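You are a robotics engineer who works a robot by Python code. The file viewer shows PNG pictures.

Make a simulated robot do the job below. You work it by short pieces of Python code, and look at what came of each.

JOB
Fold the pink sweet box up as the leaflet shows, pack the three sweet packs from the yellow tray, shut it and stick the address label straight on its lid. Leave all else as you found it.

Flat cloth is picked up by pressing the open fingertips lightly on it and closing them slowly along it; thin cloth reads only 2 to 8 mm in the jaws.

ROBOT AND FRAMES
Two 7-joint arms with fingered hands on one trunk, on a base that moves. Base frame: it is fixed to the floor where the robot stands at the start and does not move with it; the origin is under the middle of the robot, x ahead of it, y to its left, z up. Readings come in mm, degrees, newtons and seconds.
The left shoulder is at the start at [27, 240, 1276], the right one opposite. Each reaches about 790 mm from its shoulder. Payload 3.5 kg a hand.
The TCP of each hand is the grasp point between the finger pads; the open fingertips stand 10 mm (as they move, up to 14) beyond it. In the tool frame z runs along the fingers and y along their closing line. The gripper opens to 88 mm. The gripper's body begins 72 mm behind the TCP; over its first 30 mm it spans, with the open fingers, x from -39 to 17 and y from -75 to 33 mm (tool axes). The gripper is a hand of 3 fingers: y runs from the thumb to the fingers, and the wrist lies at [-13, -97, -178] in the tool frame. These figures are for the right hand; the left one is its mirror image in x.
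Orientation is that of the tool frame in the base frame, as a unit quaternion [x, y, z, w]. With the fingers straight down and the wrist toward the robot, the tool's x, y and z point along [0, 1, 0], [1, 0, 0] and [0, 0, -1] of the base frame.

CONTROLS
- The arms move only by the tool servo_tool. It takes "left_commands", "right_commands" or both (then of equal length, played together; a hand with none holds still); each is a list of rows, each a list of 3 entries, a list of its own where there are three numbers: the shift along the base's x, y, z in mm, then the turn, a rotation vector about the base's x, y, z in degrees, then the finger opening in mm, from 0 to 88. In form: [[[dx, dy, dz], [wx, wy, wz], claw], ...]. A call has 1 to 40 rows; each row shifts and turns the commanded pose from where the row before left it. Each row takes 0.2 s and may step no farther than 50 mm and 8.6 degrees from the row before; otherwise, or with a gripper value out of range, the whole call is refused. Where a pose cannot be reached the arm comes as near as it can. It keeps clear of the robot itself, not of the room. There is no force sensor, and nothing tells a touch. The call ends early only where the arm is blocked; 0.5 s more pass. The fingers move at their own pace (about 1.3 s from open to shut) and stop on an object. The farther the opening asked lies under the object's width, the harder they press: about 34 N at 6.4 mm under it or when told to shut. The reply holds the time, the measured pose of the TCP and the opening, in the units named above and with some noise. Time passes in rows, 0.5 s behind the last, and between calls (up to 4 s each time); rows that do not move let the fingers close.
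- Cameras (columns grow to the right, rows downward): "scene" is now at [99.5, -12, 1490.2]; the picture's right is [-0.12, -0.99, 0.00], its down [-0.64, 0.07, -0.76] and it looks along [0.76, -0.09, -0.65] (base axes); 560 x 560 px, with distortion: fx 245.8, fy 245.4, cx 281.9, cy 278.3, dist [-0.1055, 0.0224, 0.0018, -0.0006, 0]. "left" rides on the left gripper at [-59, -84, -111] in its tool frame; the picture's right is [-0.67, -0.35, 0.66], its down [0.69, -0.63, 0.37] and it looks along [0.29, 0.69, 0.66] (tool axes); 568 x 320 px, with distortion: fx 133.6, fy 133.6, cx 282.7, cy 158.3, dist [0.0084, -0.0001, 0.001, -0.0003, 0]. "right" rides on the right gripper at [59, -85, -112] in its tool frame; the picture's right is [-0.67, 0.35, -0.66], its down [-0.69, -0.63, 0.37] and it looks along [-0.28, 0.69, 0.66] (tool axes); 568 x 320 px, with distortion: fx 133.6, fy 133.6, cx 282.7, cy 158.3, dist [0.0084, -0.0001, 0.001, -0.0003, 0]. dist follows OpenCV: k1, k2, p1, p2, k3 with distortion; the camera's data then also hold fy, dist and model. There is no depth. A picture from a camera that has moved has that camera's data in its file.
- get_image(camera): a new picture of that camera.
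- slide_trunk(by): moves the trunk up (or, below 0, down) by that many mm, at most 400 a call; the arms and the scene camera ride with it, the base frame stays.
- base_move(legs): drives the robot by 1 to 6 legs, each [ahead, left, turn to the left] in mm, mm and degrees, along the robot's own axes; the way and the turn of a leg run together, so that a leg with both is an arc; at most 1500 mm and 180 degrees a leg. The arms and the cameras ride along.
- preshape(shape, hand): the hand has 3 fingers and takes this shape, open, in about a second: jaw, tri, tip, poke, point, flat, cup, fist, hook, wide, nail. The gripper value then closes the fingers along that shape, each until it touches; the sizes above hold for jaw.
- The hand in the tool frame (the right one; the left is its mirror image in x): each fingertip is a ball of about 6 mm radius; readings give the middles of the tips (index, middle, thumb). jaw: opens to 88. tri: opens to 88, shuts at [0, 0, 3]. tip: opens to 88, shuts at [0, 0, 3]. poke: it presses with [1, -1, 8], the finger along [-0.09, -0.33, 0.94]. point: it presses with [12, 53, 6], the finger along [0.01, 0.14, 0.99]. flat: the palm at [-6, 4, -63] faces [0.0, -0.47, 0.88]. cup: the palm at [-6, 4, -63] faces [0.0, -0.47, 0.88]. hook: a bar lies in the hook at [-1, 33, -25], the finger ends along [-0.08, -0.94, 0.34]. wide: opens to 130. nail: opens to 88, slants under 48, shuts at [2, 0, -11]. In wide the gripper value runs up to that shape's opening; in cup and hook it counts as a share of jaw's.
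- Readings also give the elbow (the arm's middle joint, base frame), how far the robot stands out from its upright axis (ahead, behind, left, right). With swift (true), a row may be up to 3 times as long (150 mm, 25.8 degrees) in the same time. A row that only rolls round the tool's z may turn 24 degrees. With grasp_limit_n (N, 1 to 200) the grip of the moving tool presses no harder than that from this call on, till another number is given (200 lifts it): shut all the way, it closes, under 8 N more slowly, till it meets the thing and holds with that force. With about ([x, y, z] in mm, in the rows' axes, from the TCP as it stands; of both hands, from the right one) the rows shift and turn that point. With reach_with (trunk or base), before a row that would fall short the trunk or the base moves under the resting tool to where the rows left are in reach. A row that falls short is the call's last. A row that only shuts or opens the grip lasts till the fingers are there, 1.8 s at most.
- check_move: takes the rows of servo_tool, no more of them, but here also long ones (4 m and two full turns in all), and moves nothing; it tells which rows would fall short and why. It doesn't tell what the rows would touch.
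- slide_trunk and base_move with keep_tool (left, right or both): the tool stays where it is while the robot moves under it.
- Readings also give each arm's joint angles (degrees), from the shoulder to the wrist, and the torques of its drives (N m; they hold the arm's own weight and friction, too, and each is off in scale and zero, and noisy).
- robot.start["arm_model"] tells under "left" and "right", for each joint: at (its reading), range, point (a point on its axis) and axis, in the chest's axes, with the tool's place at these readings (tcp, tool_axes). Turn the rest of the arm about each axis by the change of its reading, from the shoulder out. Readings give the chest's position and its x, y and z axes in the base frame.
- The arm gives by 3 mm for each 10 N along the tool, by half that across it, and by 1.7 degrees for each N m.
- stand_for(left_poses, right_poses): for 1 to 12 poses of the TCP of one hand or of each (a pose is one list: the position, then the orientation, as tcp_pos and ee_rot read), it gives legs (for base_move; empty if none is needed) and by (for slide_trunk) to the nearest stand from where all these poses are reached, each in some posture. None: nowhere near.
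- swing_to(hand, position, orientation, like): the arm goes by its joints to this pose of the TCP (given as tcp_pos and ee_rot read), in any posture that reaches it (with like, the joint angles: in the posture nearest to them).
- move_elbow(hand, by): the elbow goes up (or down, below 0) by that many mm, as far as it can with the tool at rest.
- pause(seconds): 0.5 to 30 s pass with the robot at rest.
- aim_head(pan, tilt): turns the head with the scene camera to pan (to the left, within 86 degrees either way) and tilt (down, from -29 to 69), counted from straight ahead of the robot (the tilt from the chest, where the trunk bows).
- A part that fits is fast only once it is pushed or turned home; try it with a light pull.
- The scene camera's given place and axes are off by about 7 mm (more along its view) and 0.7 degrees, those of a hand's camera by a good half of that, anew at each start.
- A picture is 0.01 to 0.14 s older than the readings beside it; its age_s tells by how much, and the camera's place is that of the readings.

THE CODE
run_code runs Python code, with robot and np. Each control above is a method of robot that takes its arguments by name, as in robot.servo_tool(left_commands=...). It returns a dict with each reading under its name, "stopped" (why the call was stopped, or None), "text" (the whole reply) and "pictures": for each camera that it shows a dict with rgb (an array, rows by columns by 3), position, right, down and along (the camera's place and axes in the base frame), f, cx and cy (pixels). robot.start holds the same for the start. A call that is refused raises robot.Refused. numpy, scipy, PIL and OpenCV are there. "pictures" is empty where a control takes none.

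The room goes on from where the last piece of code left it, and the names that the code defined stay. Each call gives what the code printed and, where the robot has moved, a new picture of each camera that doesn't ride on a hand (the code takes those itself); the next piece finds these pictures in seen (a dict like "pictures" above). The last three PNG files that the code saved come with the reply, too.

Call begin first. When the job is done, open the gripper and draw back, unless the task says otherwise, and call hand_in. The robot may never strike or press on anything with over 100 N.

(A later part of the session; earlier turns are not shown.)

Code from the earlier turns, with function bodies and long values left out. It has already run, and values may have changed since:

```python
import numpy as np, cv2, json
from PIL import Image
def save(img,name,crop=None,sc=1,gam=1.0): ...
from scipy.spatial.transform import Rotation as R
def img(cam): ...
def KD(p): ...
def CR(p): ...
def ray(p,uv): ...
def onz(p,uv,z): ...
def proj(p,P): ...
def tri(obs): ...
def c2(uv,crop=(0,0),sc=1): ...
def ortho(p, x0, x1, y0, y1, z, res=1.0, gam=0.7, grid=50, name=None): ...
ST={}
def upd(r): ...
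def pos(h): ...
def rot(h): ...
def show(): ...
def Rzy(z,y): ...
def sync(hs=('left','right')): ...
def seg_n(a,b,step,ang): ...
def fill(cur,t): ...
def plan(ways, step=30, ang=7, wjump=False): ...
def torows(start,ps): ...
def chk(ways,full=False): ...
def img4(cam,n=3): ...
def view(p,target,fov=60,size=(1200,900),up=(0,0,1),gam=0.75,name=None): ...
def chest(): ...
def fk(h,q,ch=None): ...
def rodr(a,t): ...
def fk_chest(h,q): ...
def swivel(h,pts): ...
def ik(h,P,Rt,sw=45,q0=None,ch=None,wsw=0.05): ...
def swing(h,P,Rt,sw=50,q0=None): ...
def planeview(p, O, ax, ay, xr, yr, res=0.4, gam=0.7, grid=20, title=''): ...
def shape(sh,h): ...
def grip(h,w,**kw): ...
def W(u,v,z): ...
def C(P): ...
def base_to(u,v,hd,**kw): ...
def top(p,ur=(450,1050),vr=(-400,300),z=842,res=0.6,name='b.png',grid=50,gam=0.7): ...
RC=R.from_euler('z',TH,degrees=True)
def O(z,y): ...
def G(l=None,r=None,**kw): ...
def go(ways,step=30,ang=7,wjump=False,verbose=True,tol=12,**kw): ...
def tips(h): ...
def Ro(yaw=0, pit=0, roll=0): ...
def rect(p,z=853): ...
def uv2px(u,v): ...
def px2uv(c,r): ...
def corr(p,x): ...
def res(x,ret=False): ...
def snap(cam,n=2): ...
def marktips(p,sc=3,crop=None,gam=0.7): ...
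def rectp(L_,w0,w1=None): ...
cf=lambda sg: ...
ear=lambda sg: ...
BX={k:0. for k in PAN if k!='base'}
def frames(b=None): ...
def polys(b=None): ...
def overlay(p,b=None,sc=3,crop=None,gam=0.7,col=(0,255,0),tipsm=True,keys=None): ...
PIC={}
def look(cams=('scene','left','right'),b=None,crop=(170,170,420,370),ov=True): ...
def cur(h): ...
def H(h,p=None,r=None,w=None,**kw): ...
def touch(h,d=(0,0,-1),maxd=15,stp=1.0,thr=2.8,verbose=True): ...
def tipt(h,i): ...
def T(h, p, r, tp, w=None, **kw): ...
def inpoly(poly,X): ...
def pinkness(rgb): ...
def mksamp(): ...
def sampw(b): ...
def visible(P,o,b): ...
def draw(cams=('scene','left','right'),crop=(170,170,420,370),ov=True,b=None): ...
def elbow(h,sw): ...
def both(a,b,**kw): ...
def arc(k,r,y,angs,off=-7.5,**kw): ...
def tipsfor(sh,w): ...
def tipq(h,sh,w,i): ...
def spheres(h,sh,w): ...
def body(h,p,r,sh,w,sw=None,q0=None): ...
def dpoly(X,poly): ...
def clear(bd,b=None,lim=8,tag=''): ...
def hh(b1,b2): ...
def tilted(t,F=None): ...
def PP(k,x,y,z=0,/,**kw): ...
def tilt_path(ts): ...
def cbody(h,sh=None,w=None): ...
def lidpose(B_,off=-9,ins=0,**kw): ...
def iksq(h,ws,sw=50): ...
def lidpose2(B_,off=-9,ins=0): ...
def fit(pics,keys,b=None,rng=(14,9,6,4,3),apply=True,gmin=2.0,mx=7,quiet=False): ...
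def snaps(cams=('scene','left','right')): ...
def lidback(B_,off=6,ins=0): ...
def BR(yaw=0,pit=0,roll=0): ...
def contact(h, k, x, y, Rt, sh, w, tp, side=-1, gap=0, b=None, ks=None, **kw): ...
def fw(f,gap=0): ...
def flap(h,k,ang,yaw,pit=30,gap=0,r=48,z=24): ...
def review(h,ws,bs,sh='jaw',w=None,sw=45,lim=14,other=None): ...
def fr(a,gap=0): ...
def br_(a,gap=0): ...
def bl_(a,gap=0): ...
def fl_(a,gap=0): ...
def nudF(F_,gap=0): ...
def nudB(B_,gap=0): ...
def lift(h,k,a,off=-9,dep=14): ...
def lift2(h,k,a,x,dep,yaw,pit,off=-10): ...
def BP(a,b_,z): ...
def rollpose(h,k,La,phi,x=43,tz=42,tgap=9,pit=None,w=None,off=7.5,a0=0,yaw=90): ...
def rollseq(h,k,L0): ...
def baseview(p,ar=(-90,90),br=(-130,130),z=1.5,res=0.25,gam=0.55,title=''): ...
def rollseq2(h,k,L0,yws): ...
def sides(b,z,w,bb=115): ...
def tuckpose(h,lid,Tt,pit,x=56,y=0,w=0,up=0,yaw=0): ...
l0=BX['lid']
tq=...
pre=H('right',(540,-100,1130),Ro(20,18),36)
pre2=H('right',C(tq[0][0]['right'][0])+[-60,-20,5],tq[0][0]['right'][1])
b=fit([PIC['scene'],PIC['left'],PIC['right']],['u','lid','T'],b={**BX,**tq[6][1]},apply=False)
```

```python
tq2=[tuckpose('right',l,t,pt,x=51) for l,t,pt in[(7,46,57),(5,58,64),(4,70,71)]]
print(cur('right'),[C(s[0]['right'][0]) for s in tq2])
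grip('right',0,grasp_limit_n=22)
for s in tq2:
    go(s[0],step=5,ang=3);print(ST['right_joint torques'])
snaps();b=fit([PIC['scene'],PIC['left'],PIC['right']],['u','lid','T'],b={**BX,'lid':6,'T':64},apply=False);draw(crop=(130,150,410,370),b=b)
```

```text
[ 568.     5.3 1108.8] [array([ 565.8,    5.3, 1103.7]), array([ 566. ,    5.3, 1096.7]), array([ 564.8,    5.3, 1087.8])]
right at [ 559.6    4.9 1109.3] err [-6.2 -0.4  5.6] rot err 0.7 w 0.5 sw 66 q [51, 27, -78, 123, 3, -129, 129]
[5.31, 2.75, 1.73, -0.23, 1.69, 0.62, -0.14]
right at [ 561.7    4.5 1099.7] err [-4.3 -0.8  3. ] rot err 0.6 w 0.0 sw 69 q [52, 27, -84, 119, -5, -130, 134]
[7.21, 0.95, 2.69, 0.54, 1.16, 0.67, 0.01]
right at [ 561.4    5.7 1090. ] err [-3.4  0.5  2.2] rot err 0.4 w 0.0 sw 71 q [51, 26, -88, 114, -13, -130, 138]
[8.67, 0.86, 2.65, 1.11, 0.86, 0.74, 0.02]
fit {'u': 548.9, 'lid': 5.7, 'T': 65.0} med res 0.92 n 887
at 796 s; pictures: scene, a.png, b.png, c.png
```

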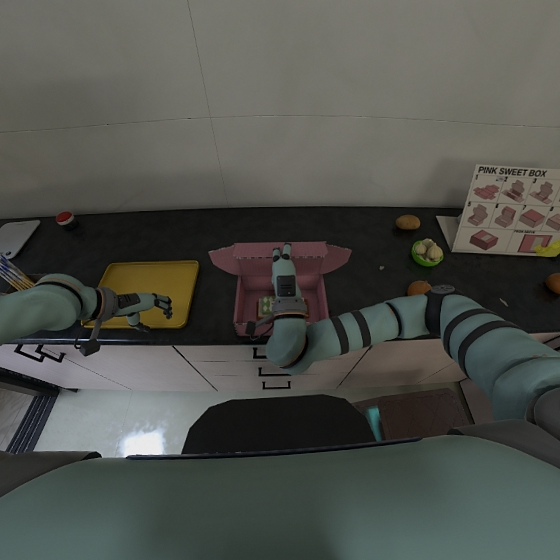

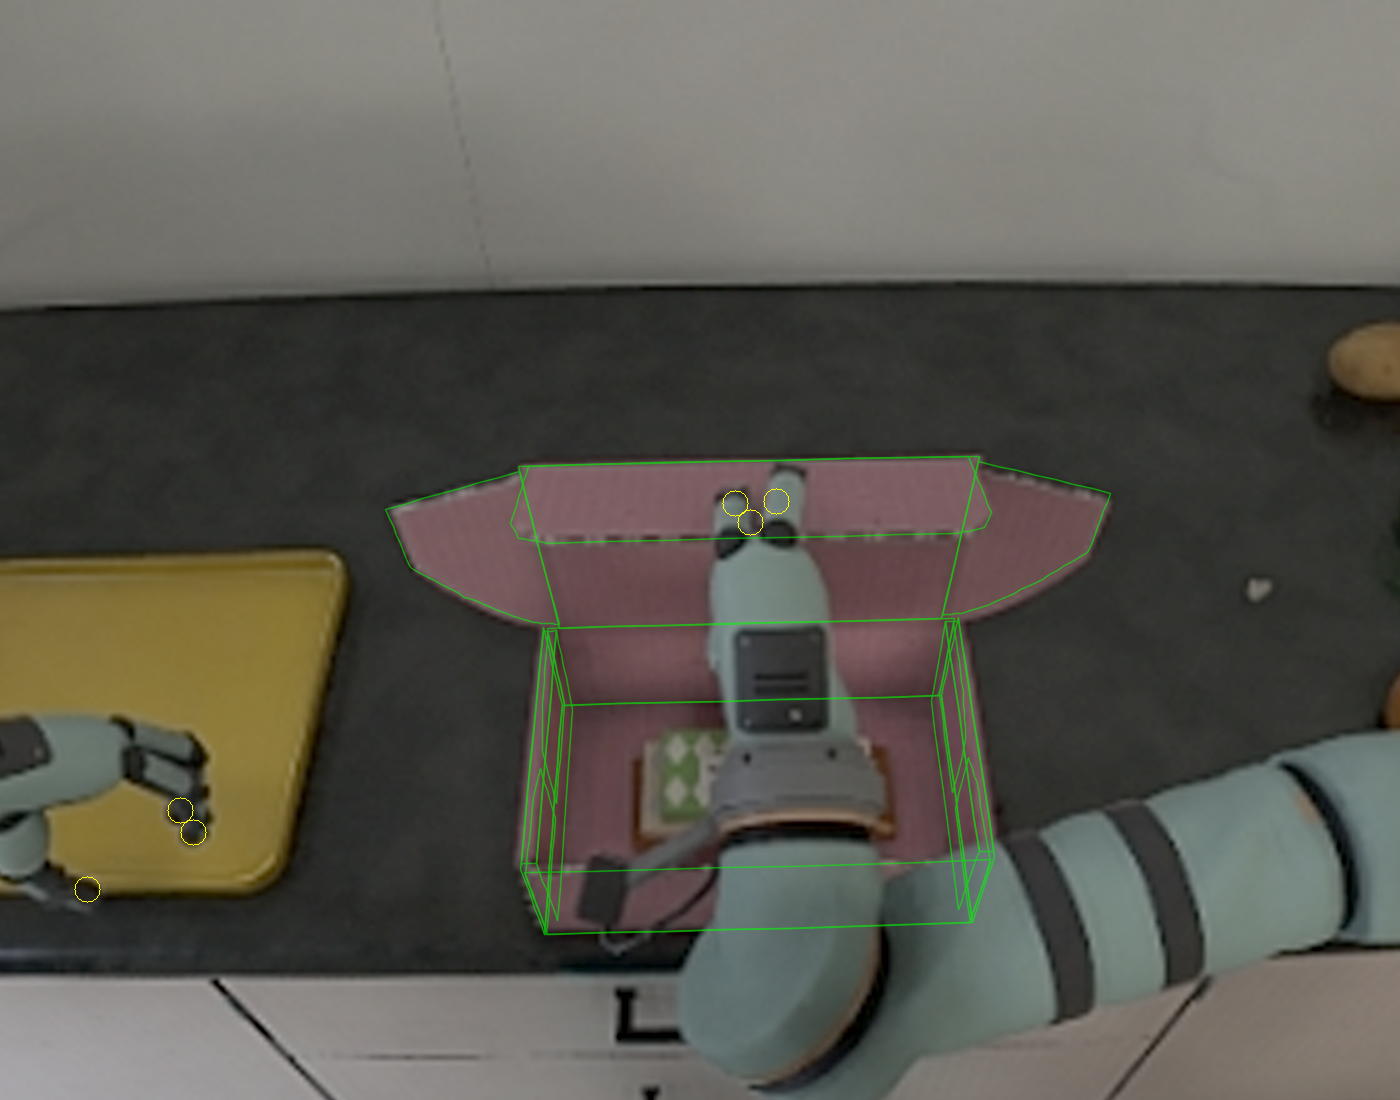

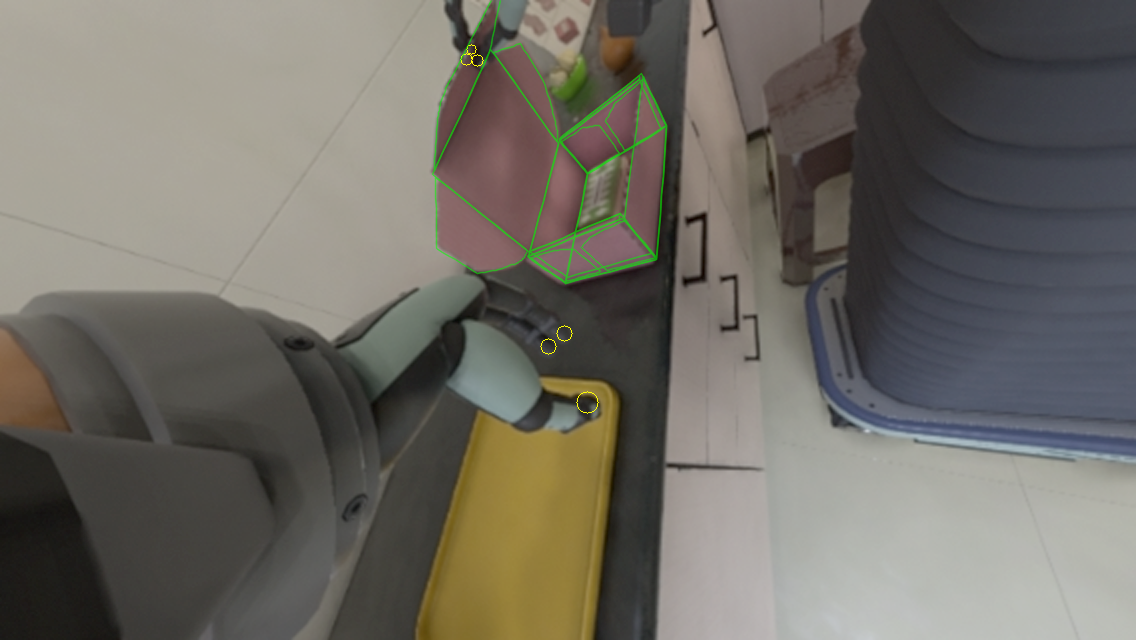

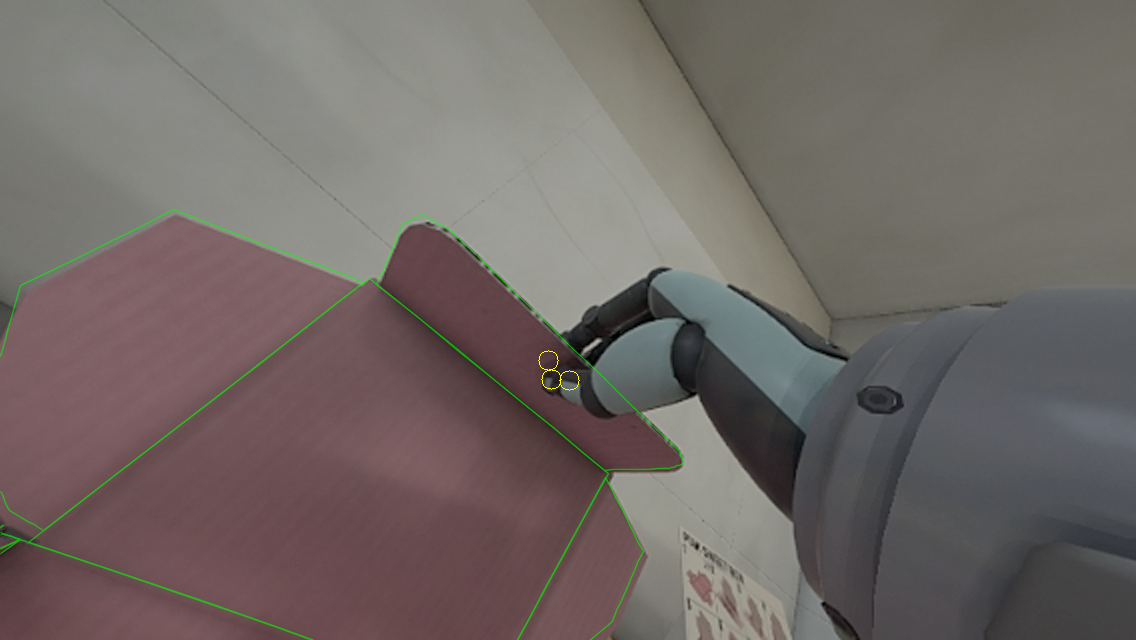

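```python
BX['u']=547.5
go([tuckpose('right',l,t,pt,x=52)[0] for l,t,pt in[(3,82,79),(2,92,85),(2,100,90)]],step=5,ang=3)
upd(robot.pause(seconds=0.5))
snaps();b=fit([PIC['scene'],PIC['left'],PIC['right']],['u','lid','T'],b={**BX,'lid':3,'T':96},apply=False)
Image.fromarray(overlay(PIC['left'],b,sc=2)).save('d.png')
go([tuckpose('right',l,t,pt,x=52)[0] for l,t,pt in[(2,85,82),(2,70,72),(2,60,65)]],step=6,ang=4)
go(H('right',None,None,36),wjump=True,grasp_limit_n=200)
upd(robot.pause(seconds=0.5))
go(tuckpose('right',2,60,62,x=52,up=50,w=36)[0],step=12)
go([H('right',(500,-100,1100),Ro(20,40)),H('right',(480,-260,1040),Ro(30,20))])
snaps();b=fit([PIC['scene'],PIC['left'],PIC['right']],['u','v','yaw','lid','T'],b={**BX,'lid':2,'T':58},apply=True);draw(crop=(130,150,410,370),b=b)
```

```text
right at [ 565.5    5.9 1064.2] err [-2.9  0.6  1. ] rot err 0.6 w 0.0 sw 74 q [48, 22, -93, 94, -32, -132, 151]
fit {'u': 548.4, 'lid': 2.7, 'T': 98.1} med res 0.84 n 860
right at [ 572.8    5.  1099.2] err [-1.  -0.2  0.8] rot err 0.1 w 0.0 sw 68 q [51, 27, -82, 117, -8, -126, 132]
right at [ 572.6    5.4 1099.2] err [-1.2  0.2  0.8] rot err 0.2 w 36.8 sw 68 q [51, 27, -82, 117, -8, -126, 132]
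right at [ 529.     5.4 1122.3] err [-0.8 -0.3  0.1] rot err 0.3 w 36.8 sw 60 q [48, 24, -80, 127, -5, -133, 126]
TEXT: ['right hand out of reach, approached as far as the arm can: row 3 (row 3: joint 4 at its end (1 is at the shoulder); short by 7.0 mm and 2.0 degrees)']
FAIL right at [ 514.8  -51.4 1110. ] err [ 34.8 208.6  70. ] rot err 35.9
Traceback (most recent call last):
  File "code142", line 10, in <module>
    go([H('right',(500,-100,1100),Ro(20,40)),H('right',(480,-260,1040),Ro(30,20))])
    ~~^^^^^^^^^^^^^^^^^^^^^^^^^^^^^^^^^^^^^^^^^^^^^^^^^^^^^^^^^^^^^^^^^^^^^^^^^^^^^
  File "code21", line 23, in go
    sync(pl.keys()); raise RuntimeError('move failed')
                     ^^^^^^^^^^^^^^^^^^^^^^^^^^^^^^^^^
RuntimeError: move failed
at 806 s; pictures: scene, d.png
```

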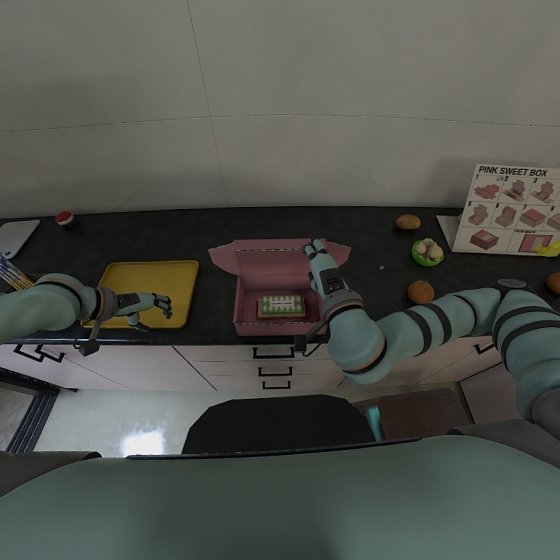

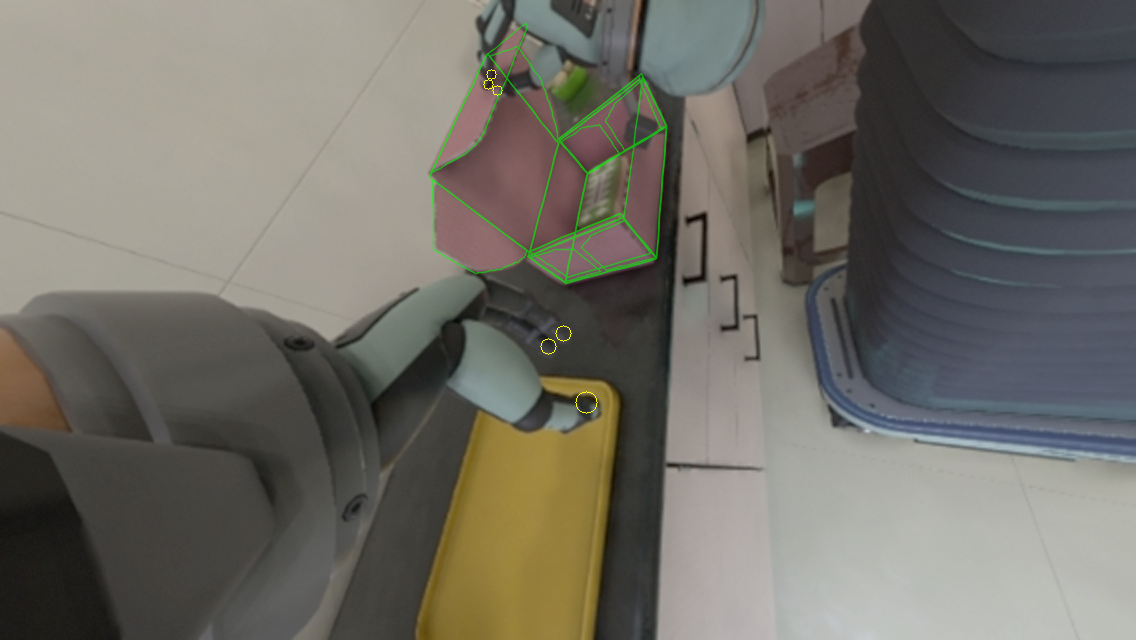

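```python
snaps();b=fit([PIC['scene'],PIC['left'],PIC['right']],['u','v','yaw','lid','T'],b={**BX,'lid':2,'T':58},apply=True);draw(crop=(130,150,410,370),b=b)
def earpose(h,E,psi,lid,gam=42,x=54,y=90,back=0,w=0,tilt=0):
    sg=1 if h=='left' else -1;k='EL' if h=='left' else 'ER'
    Rt=BR(sg*psi,0,-sg*(90-gam))
    if tilt: Rt=R.from_rotvec(-np.radians(tilt)*RC.apply(frames()['base'][0][:,1]))*Rt
    p=PP(k,x,-sg*y,0,lid=lid,**{k:E})-back*C(Rt.apply([0,0,1]))
    return H(h,p,Rt,w)
def ears(E,psi,lid,**kw): return both(earpose('left',E,psi,lid,**kw),earpose('right',E,psi,lid,**kw)),dict(EL=E,ER=E,lid=lid)
l0=BX['lid']
eq=[ears(0,5,l0,back=50,w=40),ears(0,5,l0,w=40)]
eq+=[ears(E,ps,l) for E,ps,l in[(3,22,l0+1.5),(10,36,l0+2.5),(20,45,l0+2),(35,50,2),(50,54,1),(70,58,0),(85,60,0),(96,62,0)]]
eq+=[ears(96,62,l,tilt=l*0.4) for l in(10,20,30,40,48)]
for h in('left','right'):
    review(h,[s[0] for s in eq],[s[1] for s in eq],sw=55,lim=10)
for s in eq[7::2]: print(hh(body('left',*s[0]['left'][:2],'jaw',0),body('right',*s[0]['right'][:2],'jaw',0)))
```

```text
fit {'u': 548.8, 'v': 6.4, 'yaw': -1.4, 'lid': 3.2, 'T': 60.4} med res 0.82 n 995
{'EL': 0, 'ER': 0, 'lid': 3} e0 q[23, 48, -19, 108, 79, -58, 67]  tray660_285:173 | 
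{'EL': 0, 'ER': 0, 'lid': 3} e0 q[25, 44, -26, 106, 70, -53, 69]  tray660_285:158 | 
{'EL': 3, 'ER': 3, 'lid': 5} e0 q[23, 44, -30, 115, 42, -60, 105]  tray660_285:158 | midtip-EL:-5 idxtip-EL:-1 thumbtip-EL:-1 idx-EL:5 mid-EL:9 thumb-EL:9
{'EL': 10, 'ER': 10, 'lid': 6} e0 q[24, 43, -37, 121, 29, -75, 132]  tray660_285:158 | midtip-EL:-6 thumbtip-EL:-1 idxtip-EL:-1 idx-EL:4 mid-EL:7 thumb-EL:10
{'EL': 20, 'ER': 20, 'lid': 5} e0 q[26, 42, -42, 123, 25, -89, 148]  tray580_285:156 | midtip-EL:-6 idxtip-EL:-1 thumbtip-EL:-1 idx-EL:4 mid-EL:7 thumb-EL:10
{'EL': 35, 'ER': 35, 'lid': 2} e0 q[28, 40, -47, 125, 26, -99, 159]  tray580_285:158 | midtip-EL:-4 idxtip-EL:-2 thumbtip-EL:-1 idx-EL:5 thumb-EL:10 mid-EL:10
{'EL': 50, 'ER': 50, 'lid': 1} e0 q[31, 38, -51, 125, 27, -109, 168]  tray580_285:162 | midtip-EL:-3 idxtip-EL:-3 thumbtip-EL:-0 idx-EL:7 thumb-EL:8
{'EL': 70, 'ER': 70, 'lid': 0} e0 q[28, 30, -49, 125, 25, -117, 169]  tray580_285:171 | idxtip-EL:-4 midtip-EL:-2 thumbtip-EL:0 thumb-EL:5 idx-EL:8
{'EL': 85, 'ER': 85, 'lid': 0} e0 q[27, 25, -49, 123, 23, -121, 169]  tray580_285:179 | idxtip-EL:-6 midtip-EL:-2 thumbtip-EL:0 thumb-EL:2 idx-EL:9
{'EL': 96, 'ER': 96, 'lid': 0} e0 q[26, 20, -48, 121, 20, -124, 169]  tray580_285:185 | idxtip-EL:-6 midtip-EL:-2 thumb-EL:-1 thumbtip-EL:-0 idx-EL:8
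{'EL': 96, 'ER': 96, 'lid': 10} e0 q[22, 21, -51, 122, 10, -119, 169]  tray580_285:177 | idxtip-EL:-6 midtip-EL:-2 thumb-EL:-1 thumbtip-EL:-0 idx-EL:8
{'EL': 96, 'ER': 96, 'lid': 20} e0 q[18, 22, -54, 122, 0, -112, 169]  tray580_285:168 | idxtip-EL:-6 midtip-EL:-2 thumb-EL:-1 thumbtip-EL:-0 idx-EL:8
{'EL': 96, 'ER': 96, 'lid': 30} e0 q[13, 22, -56, 120, -12, -105, 169]  tray500_285:154 | idxtip-EL:-6 midtip-EL:-2 thumb-EL:-0 thumbtip-EL:-0 idx-EL:8
{'EL': 96, 'ER': 96, 'lid': 40} e0 q[8, 20, -55, 117, -25, -96, 169]  tray500_285:139 | idxtip-EL:-6 midtip-EL:-1 thumbtip-EL:-0 thumb-EL:-0 idx-EL:7
{'EL': 96, 'ER': 96, 'lid': 48} e0 q[3, 18, -54, 113, -36, -87, 169]  tray500_285:128 | idxtip-EL:-6 midtip-EL:-1 thumbtip-EL:-0 thumb-EL:0 midtip-L1:2 midtip-L2:5 thumb-T:6 midtip-L:7
{'EL': 0, 'ER': 0, 'lid': 3} e0 q[15, 50, -11, 111, 80, -59, 67]  onion:196 | 
{'EL': 0, 'ER': 0, 'lid': 3} e0 q[17, 47, -19, 110, 70, -53, 70]  onion:189 | 
{'EL': 3, 'ER': 3, 'lid': 5} e0 q[15, 46, -23, 119, 42, -60, 106]  onion:207 | midtip-ER:-5 idxtip-ER:-1 thumbtip-ER:-1 idx-ER:5 mid-ER:9 thumb-ER:9
{'EL': 10, 'ER': 10, 'lid': 6} e0 q[16, 46, -30, 125, 28, -76, 132]  onion:207 | midtip-ER:-6 thumbtip-ER:-1 idxtip-ER:-1 idx-ER:4 mid-ER:7 thumb-ER:10
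{'EL': 20, 'ER': 20, 'lid': 5} e0 q[19, 45, -37, 127, 25, -90, 149]  onion:211 | midtip-ER:-6 idxtip-ER:-1 thumbtip-ER:-1 idx-ER:4 mid-ER:7 thumb-ER:10
{'EL': 35, 'ER': 35, 'lid': 2} e0 q[22, 43, -42, 129, 25, -100, 160]  onion:218 | midtip-ER:-4 idxtip-ER:-2 thumbtip-ER:-1 idx-ER:5 thumb-ER:10 mid-ER:10
{'EL': 50, 'ER': 50, 'lid': 1} e0 q[25, 42, -46, 129, 27, -111, 169]  onion:226 | midtip-ER:-3 idxtip-ER:-3 thumbtip-ER:-0 idx-ER:7 thumb-ER:8
{'EL': 70, 'ER': 70, 'lid': 0} e0 q[22, 32, -44, 129, 24, -119, 169]  onion:242 | idxtip-ER:-4 midtip-ER:-2 thumbtip-ER:0 thumb-ER:5 idx-ER:8
{'EL': 85, 'ER': 85, 'lid': 0} e0 q[21, 27, -44, 127, 21, -123, 169]  onion:251 | idxtip-ER:-6 midtip-ER:-2 thumbtip-ER:0 thumb-ER:2 idx-ER:9
{'EL': 96, 'ER': 96, 'lid': 0} e0 q[21, 22, -44, 125, 19, -126, 169]  onion:255 | idxtip-ER:-6 midtip-ER:-2 thumb-ER:-1 thumbtip-ER:-0 idx-ER:8
{'EL': 96, 'ER': 96, 'lid': 10} e0 q[17, 23, -48, 126, 9, -120, 169]  onion:260 | idxtip-ER:-6 midtip-ER:-2 thumb-ER:-1 thumbtip-ER:-0 idx-ER:8
{'EL': 96, 'ER': 96, 'lid': 20} e0 q[13, 24, -50, 125, -2, -113, 169]  onion:256 | idxtip-ER:-6 midtip-ER:-2 thumb-ER:-1 thumbtip-ER:-0 idx-ER:8
{'EL': 96, 'ER': 96, 'lid': 30} e0 q[8, 23, -52, 123, -14, -105, 169]  onion:252 | idxtip-ER:-6 midtip-ER:-2 thumb-ER:-0 thumbtip-ER:-0 idx-ER:8
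{'EL': 96, 'ER': 96, 'lid': 40} e0 q[3, 22, -52, 120, -27, -96, 169]  onion:248 | idxtip-ER:-6 midtip-ER:-1 thumbtip-ER:-0 thumb-ER:-0 idx-ER:7
{'EL': 96, 'ER': 96, 'lid': 48} e0 q[-2, 19, -50, 116, -38, -86, 169]  onion:245 | idxtip-ER:-6 midtip-ER:-1 thumbtip-ER:-0 thumb-ER:0 midtip-R1:2 midtip-R2:5 thumb-T:6 midtip-R:7
cam-cam 103
cam-cam 43
cam-cam 43
cam-cam 43
at 806 s; pictures: a.png, b.png, c.png
```

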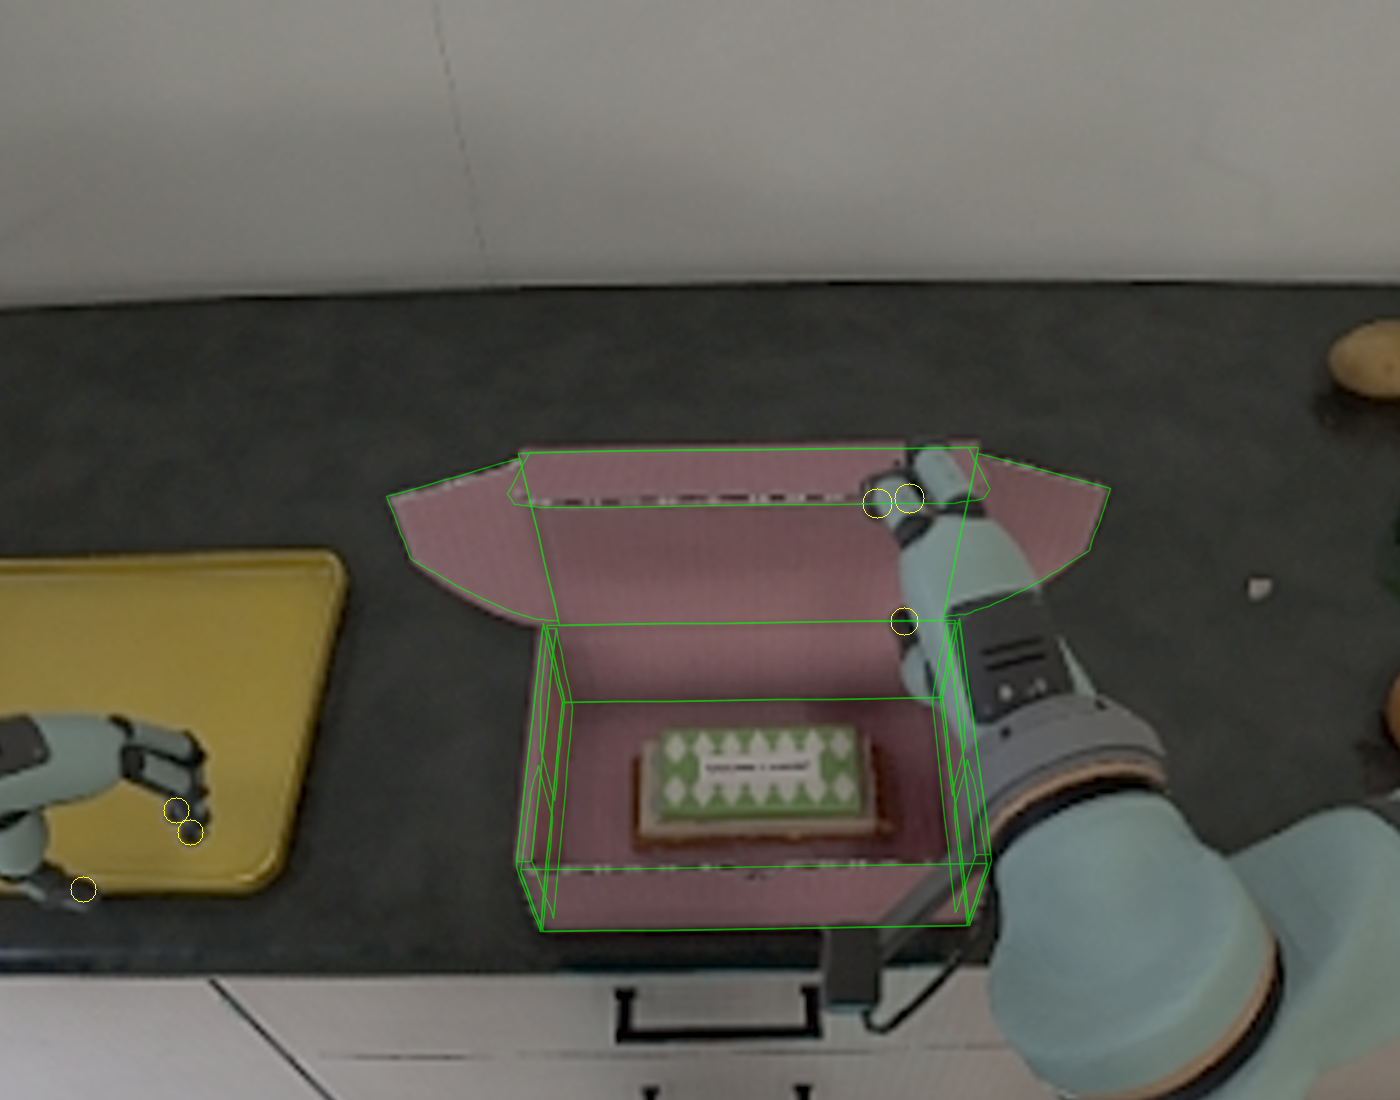

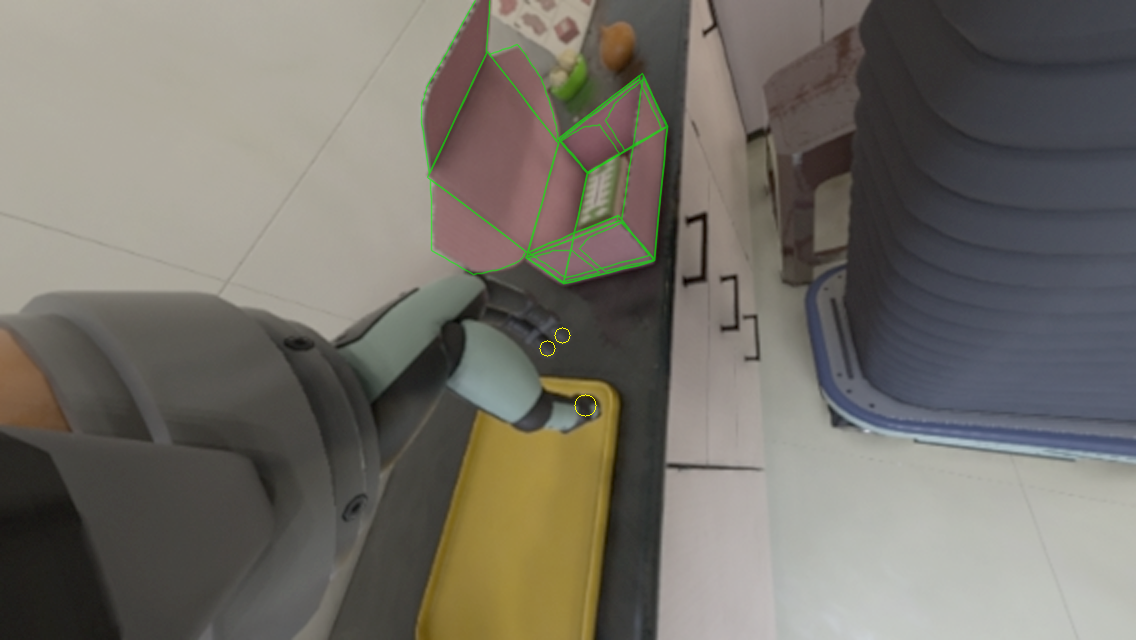

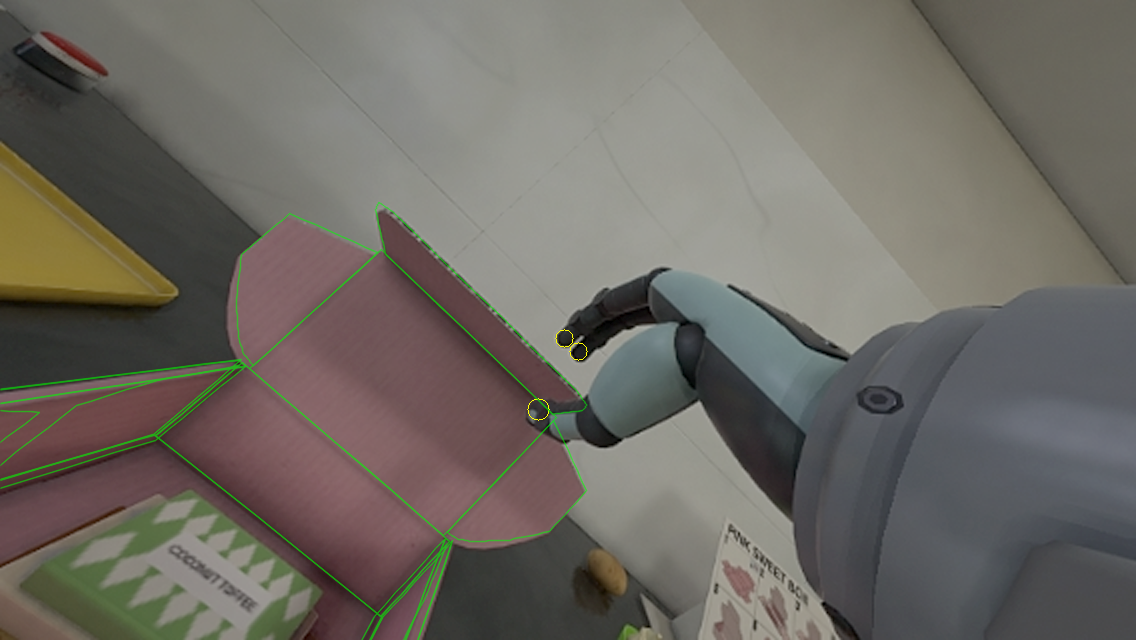

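```python
BX.update(u=547.8,v=5.8,yaw=-0.9,lid=2.2)
l0=BX['lid'];kw=dict(x=57,y=90)
eq=[ears(0,5,l0,back=55,w=40,**kw),ears(0,5,l0,w=40,**kw)]
eq+=[ears(E,ps,l,**kw) for E,ps,l in[(3,22,l0+1.5),(10,35,l0+2.5),(20,43,l0+2),(35,47,2),(50,50,1),(70,53,0),(85,55,0),(97,56,0)]]
viaR=[H('right',(545,-150,1125),Ro(10,40,15),40),H('right',C(eq[0][0]['right'][0])+[-30,-20,20],eq[0][0]['right'][1],40)]
viaL=[H('left',(520,270,1050),Ro(-20,0,-25),40),H('left',C(eq[0][0]['left'][0])+[-30,20,20],eq[0][0]['left'][1],40)]
review('right',viaR+[s[0] for s in eq],[{},{}]+[s[1] for s in eq],sw=45,lim=10)
review('left',viaL+[s[0] for s in eq],[{},{}]+[s[1] for s in eq],sw=45,lim=10)
chk([both(a,b_) for a,b_ in zip(viaL,viaR)]+[s[0] for s in eq])
```

```text
{} e8 q[2, 21, -2, 141, 45, -68, 34]  onion:293 | 
{} e0 q[9, 44, 3, 117, 87, -73, 65]  onion:210 | 
{'EL': 0, 'ER': 0, 'lid': 2} e0 q[14, 42, -3, 110, 82, -69, 64]  onion:196 | 
{'EL': 0, 'ER': 0, 'lid': 2} e0 q[15, 39, -11, 109, 72, -62, 65]  onion:187 | 
{'EL': 3, 'ER': 3, 'lid': 4} e0 q[12, 38, -16, 119, 46, -64, 96]  onion:205 | midtip-ER:-5 idxtip-ER:-1 thumbtip-ER:-1 idx-ER:5 thumb-ER:10
{'EL': 10, 'ER': 10, 'lid': 5} e0 q[12, 38, -22, 124, 30, -75, 120]  onion:205 | midtip-ER:-6 idxtip-ER:-1 thumbtip-ER:-1 idx-ER:4 mid-ER:9 thumb-ER:10
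{'EL': 20, 'ER': 20, 'lid': 4} e0 q[13, 38, -28, 127, 24, -86, 134]  onion:208 | midtip-ER:-6 idxtip-ER:-1 thumbtip-ER:-1 idx-ER:4 mid-ER:9 thumb-ER:10
{'EL': 35, 'ER': 35, 'lid': 2} e0 q[14, 37, -32, 129, 22, -93, 143]  onion:215 | midtip-ER:-4 idxtip-ER:-2 thumbtip-ER:-0 idx-ER:6 thumb-ER:9
{'EL': 50, 'ER': 50, 'lid': 1} e0 q[16, 37, -36, 130, 21, -101, 151]  onion:224 | midtip-ER:-3 idxtip-ER:-3 thumbtip-ER:0 idx-ER:7 thumb-ER:8
{'EL': 70, 'ER': 70, 'lid': 0} e0 q[20, 35, -42, 130, 22, -110, 161]  onion:240 | idxtip-ER:-5 midtip-ER:-2 thumbtip-ER:0 thumb-ER:4 idx-ER:9
{'EL': 85, 'ER': 85, 'lid': 0} e0 q[23, 33, -46, 129, 24, -117, 168]  onion:247 | idxtip-ER:-6 midtip-ER:-2 thumbtip-ER:-0 thumb-ER:1 idx-ER:8
{'EL': 97, 'ER': 97, 'lid': 0} e0 q[24, 30, -47, 128, 23, -120, 169]  onion:244 | idxtip-ER:-6 midtip-ER:-2 thumbtip-ER:-1 thumb-ER:-1 idx-ER:7
{} e0 q[12, 45, 2, 119, 100, -96, 46]  tray580_285:161 | 
{} e0 q[16, 43, -4, 115, 84, -72, 67]  tray580_285:191 | 
{'EL': 0, 'ER': 0, 'lid': 2} e0 q[21, 41, -11, 108, 80, -67, 65]  tray660_285:174 | 
{'EL': 0, 'ER': 0, 'lid': 2} e0 q[21, 37, -18, 106, 71, -61, 66]  tray660_285:156 | 
{'EL': 3, 'ER': 3, 'lid': 4} e0 q[18, 37, -23, 115, 44, -64, 97]  tray660_285:156 | midtip-EL:-5 idxtip-EL:-1 thumbtip-EL:-1 idx-EL:5 thumb-EL:10
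{'EL': 10, 'ER': 10, 'lid': 5} e0 q[18, 36, -29, 121, 30, -76, 121]  tray660_285:157 | midtip-EL:-6 idxtip-EL:-1 thumbtip-EL:-1 idx-EL:4 mid-EL:9 thumb-EL:10
{'EL': 20, 'ER': 20, 'lid': 4} e0 q[19, 35, -34, 124, 24, -86, 136]  tray580_285:155 | midtip-EL:-6 idxtip-EL:-1 thumbtip-EL:-1 idx-EL:4 mid-EL:9 thumb-EL:10
{'EL': 35, 'ER': 35, 'lid': 2} e0 q[21, 35, -38, 125, 22, -94, 145]  tray580_285:157 | midtip-EL:-4 idxtip-EL:-2 thumbtip-EL:-0 idx-EL:6 thumb-EL:9
{'EL': 50, 'ER': 50, 'lid': 1} e0 q[22, 34, -42, 127, 22, -101, 152]  tray580_285:162 | midtip-EL:-3 idxtip-EL:-3 thumbtip-EL:0 idx-EL:7 thumb-EL:8
{'EL': 70, 'ER': 70, 'lid': 0} e0 q[25, 32, -47, 127, 23, -111, 162]  tray580_285:171 | idxtip-EL:-5 midtip-EL:-2 thumbtip-EL:0 thumb-EL:4 idx-EL:9
{'EL': 85, 'ER': 85, 'lid': 0} e0 q[28, 30, -51, 126, 24, -117, 168]  tray580_285:179 | idxtip-EL:-6 midtip-EL:-2 thumbtip-EL:-0 thumb-EL:1 idx-EL:8
{'EL': 97, 'ER': 97, 'lid': 0} e0 q[28, 26, -51, 124, 24, -120, 169]  tray580_285:186 | idxtip-EL:-6 midtip-EL:-2 thumbtip-EL:-1 thumb-EL:-1 idx-EL:7
right hand would fall short: row 1, 2 (row 1: the arm would meet the robot's body; short by 83.0 mm and 15.0 degrees; another posture of the arm reaches the last pose; with reach_with the robot looks for a place from which the rows are in reach)
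left fingertips at the last pose, as now bent (base frame): [[599.0, 36.0, 1024.0], [593.0, 42.0, 1013.0], [561.0, 0.0, 1020.0]]
right fingertips at the last pose, as now bent (base frame): [[559.0, -197.0, 1023.0], [551.0, -201.0, 1013.0], [536.0, -155.0, 1020.0]]
at 806 s; pictures: scene
```

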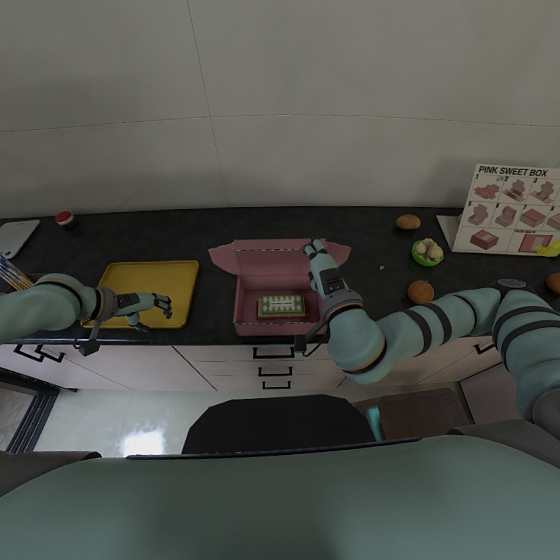

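```python
viaR=[H('right',(525,-55,1150),Ro(11,30),40),H('right',(590,-110,1165),Ro(10,15,15),40),H('right',(610,-210,1120),Ro(0,5,38),40)]
review('right',viaR+[eq[0][0]],[{}]*4,sw=55,lim=25)
chk(viaR+[H('right',C(eq[0][0]['right'][0]),eq[0][0]['right'][1])])
```

```text
{} e11 q[13, -20, -21, 141, 11, -108, 29]  onion:391 | 
{} e0 q[41, 48, -22, 129, 73, -98, 85]  onion:256 | 
{} e0 q[21, 55, -6, 115, 88, -72, 66]  onion:260 | 
{} e0 q[15, 50, -10, 111, 82, -59, 65]  onion:196 | 
right hand would fall short: row 1, 2 (row 1: joint 4 at its end (1 is at the shoulder); short by 41.0 mm and 20.0 degrees; another posture of the arm reaches the last pose; with reach_with the robot looks for a place from which the rows are in reach)
right fingertips at the last pose, as now bent (base frame): [[601.0, -290.0, 1060.0], [598.0, -299.0, 1049.0], [553.0, -282.0, 1057.0]]
at 806 s; pictures: scene
```

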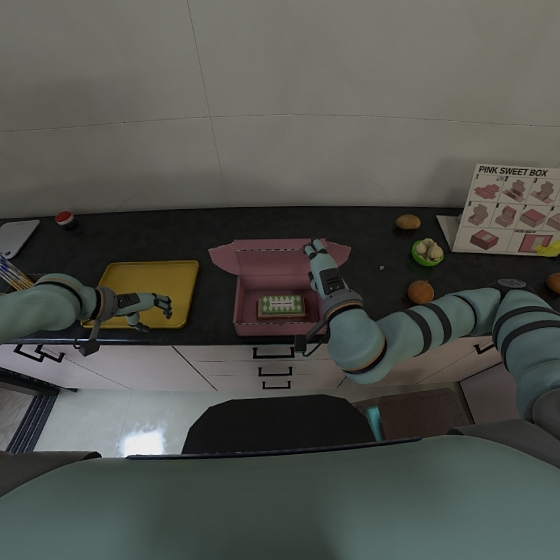

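```python
show()
viaR=[H('right',(529,0,1125),Ro(3,55),40),H('right',(540,0,1160),Ro(3,38),40),H('right',(600,-30,1170),Ro(8,20,8),40),H('right',(620,-120,1155),Ro(5,10,22),40),H('right',(620,-210,1115),Ro(0,3,40),40)]
review('right',viaR+[eq[0][0]],[{}]*6,sw=55,lim=25)
chk(viaR+[H('right',C(eq[0][0]['right'][0]),eq[0][0]['right'][1])])
```

```text
left [496.3 218.3 990.4] y [0.53, -0.85, 0.01] z [-0.0, -0.01, -1.0] w 39.4 jaw q [22.7, 89.1, -44.5, 130.0, 85.5, -39.5, 8.0] elb [286.0, 520.4, 1267.7]
right [ 501.6 -126.9 1110. ] y [0.64, 0.04, 0.77] z [0.77, 0.01, -0.64] w 36.7 jaw q [49.4, 45.2, -80.2, 144.0, 4.8, -118.9, 124.0] elb [321.7, -431.7, 1142.2]
t 805.6 base [123.7, -2.0, -7.3] chest [107.8, 1.3, 1278.5]
{} e0 q[43, 26, -72, 132, -3, -123, 114]  onion:218 | 
{} e0 q[51, 23, -57, 135, 39, -142, 120]  onion:230 | 
{} e0 q[53, 35, -37, 126, 61, -114, 99]  onion:237 | 
{} e0 q[42, 49, -22, 121, 76, -92, 84]  onion:258 | 
{} e0 q[23, 55, -7, 111, 90, -71, 65]  onion:254 | 
{} e0 q[15, 50, -10, 111, 82, -59, 65]  onion:196 | 
every row is in reach
right fingertips at the last pose, as now bent (base frame): [[601.0, -289.0, 1060.0], [598.0, -299.0, 1049.0], [553.0, -281.0, 1057.0]]
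at 806 s; pictures: scene
```

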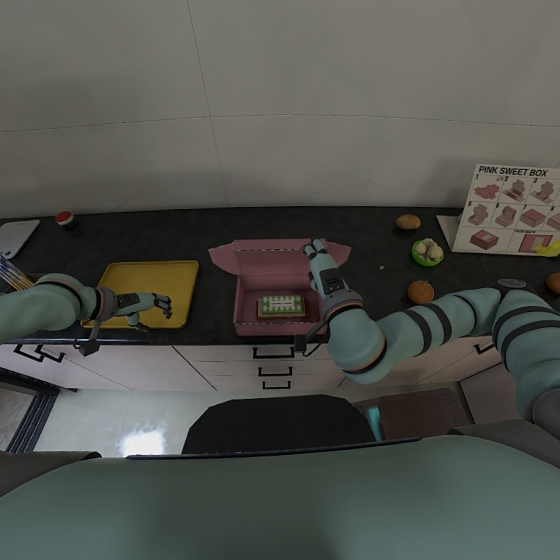

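```python
go(viaR+[H('right',C(eq[0][0]['right'][0]),eq[0][0]['right'][1],40)])
elbow('left',55)
go(viaL+[H('left',C(eq[0][0]['left'][0]),eq[0][0]['left'][1],40)])
elbow('left',42);elbow('right',42)
snaps();b=fit([PIC['scene'],PIC['left'],PIC['right']],['u','v','yaw','lid','T','EL','ER'],apply=False);draw(crop=(130,150,410,370),b=b)
```

```text
right at [ 612.9 -201.4 1058.1] err [-1.1 -0.4  0.3] rot err 0.2 w 39.9 sw 31 q [14, 32, 5, 112, 82, -82, 63]
left swivel now 56 [-1.5 -1.2  0.1]
left at [ 617.7  209.7 1059. ] err [-2.8 -0.7  1.2] rot err 0.3 w 39.2 sw 39 q [19, 36, -6, 109, 80, -73, 64]
left swivel now 41 [ 0.5 -1.4  2. ]
right swivel now 42 [-1.9 -0.8  1. ]
fit {'u': 549.8, 'v': 4.9, 'yaw': -0.9, 'lid': 2.7, 'T': 60.2, 'EL': 2.5, 'ER': 4.7} med res 0.91 n 1274
at 816 s; pictures: scene, a.png, b.png, c.png
```

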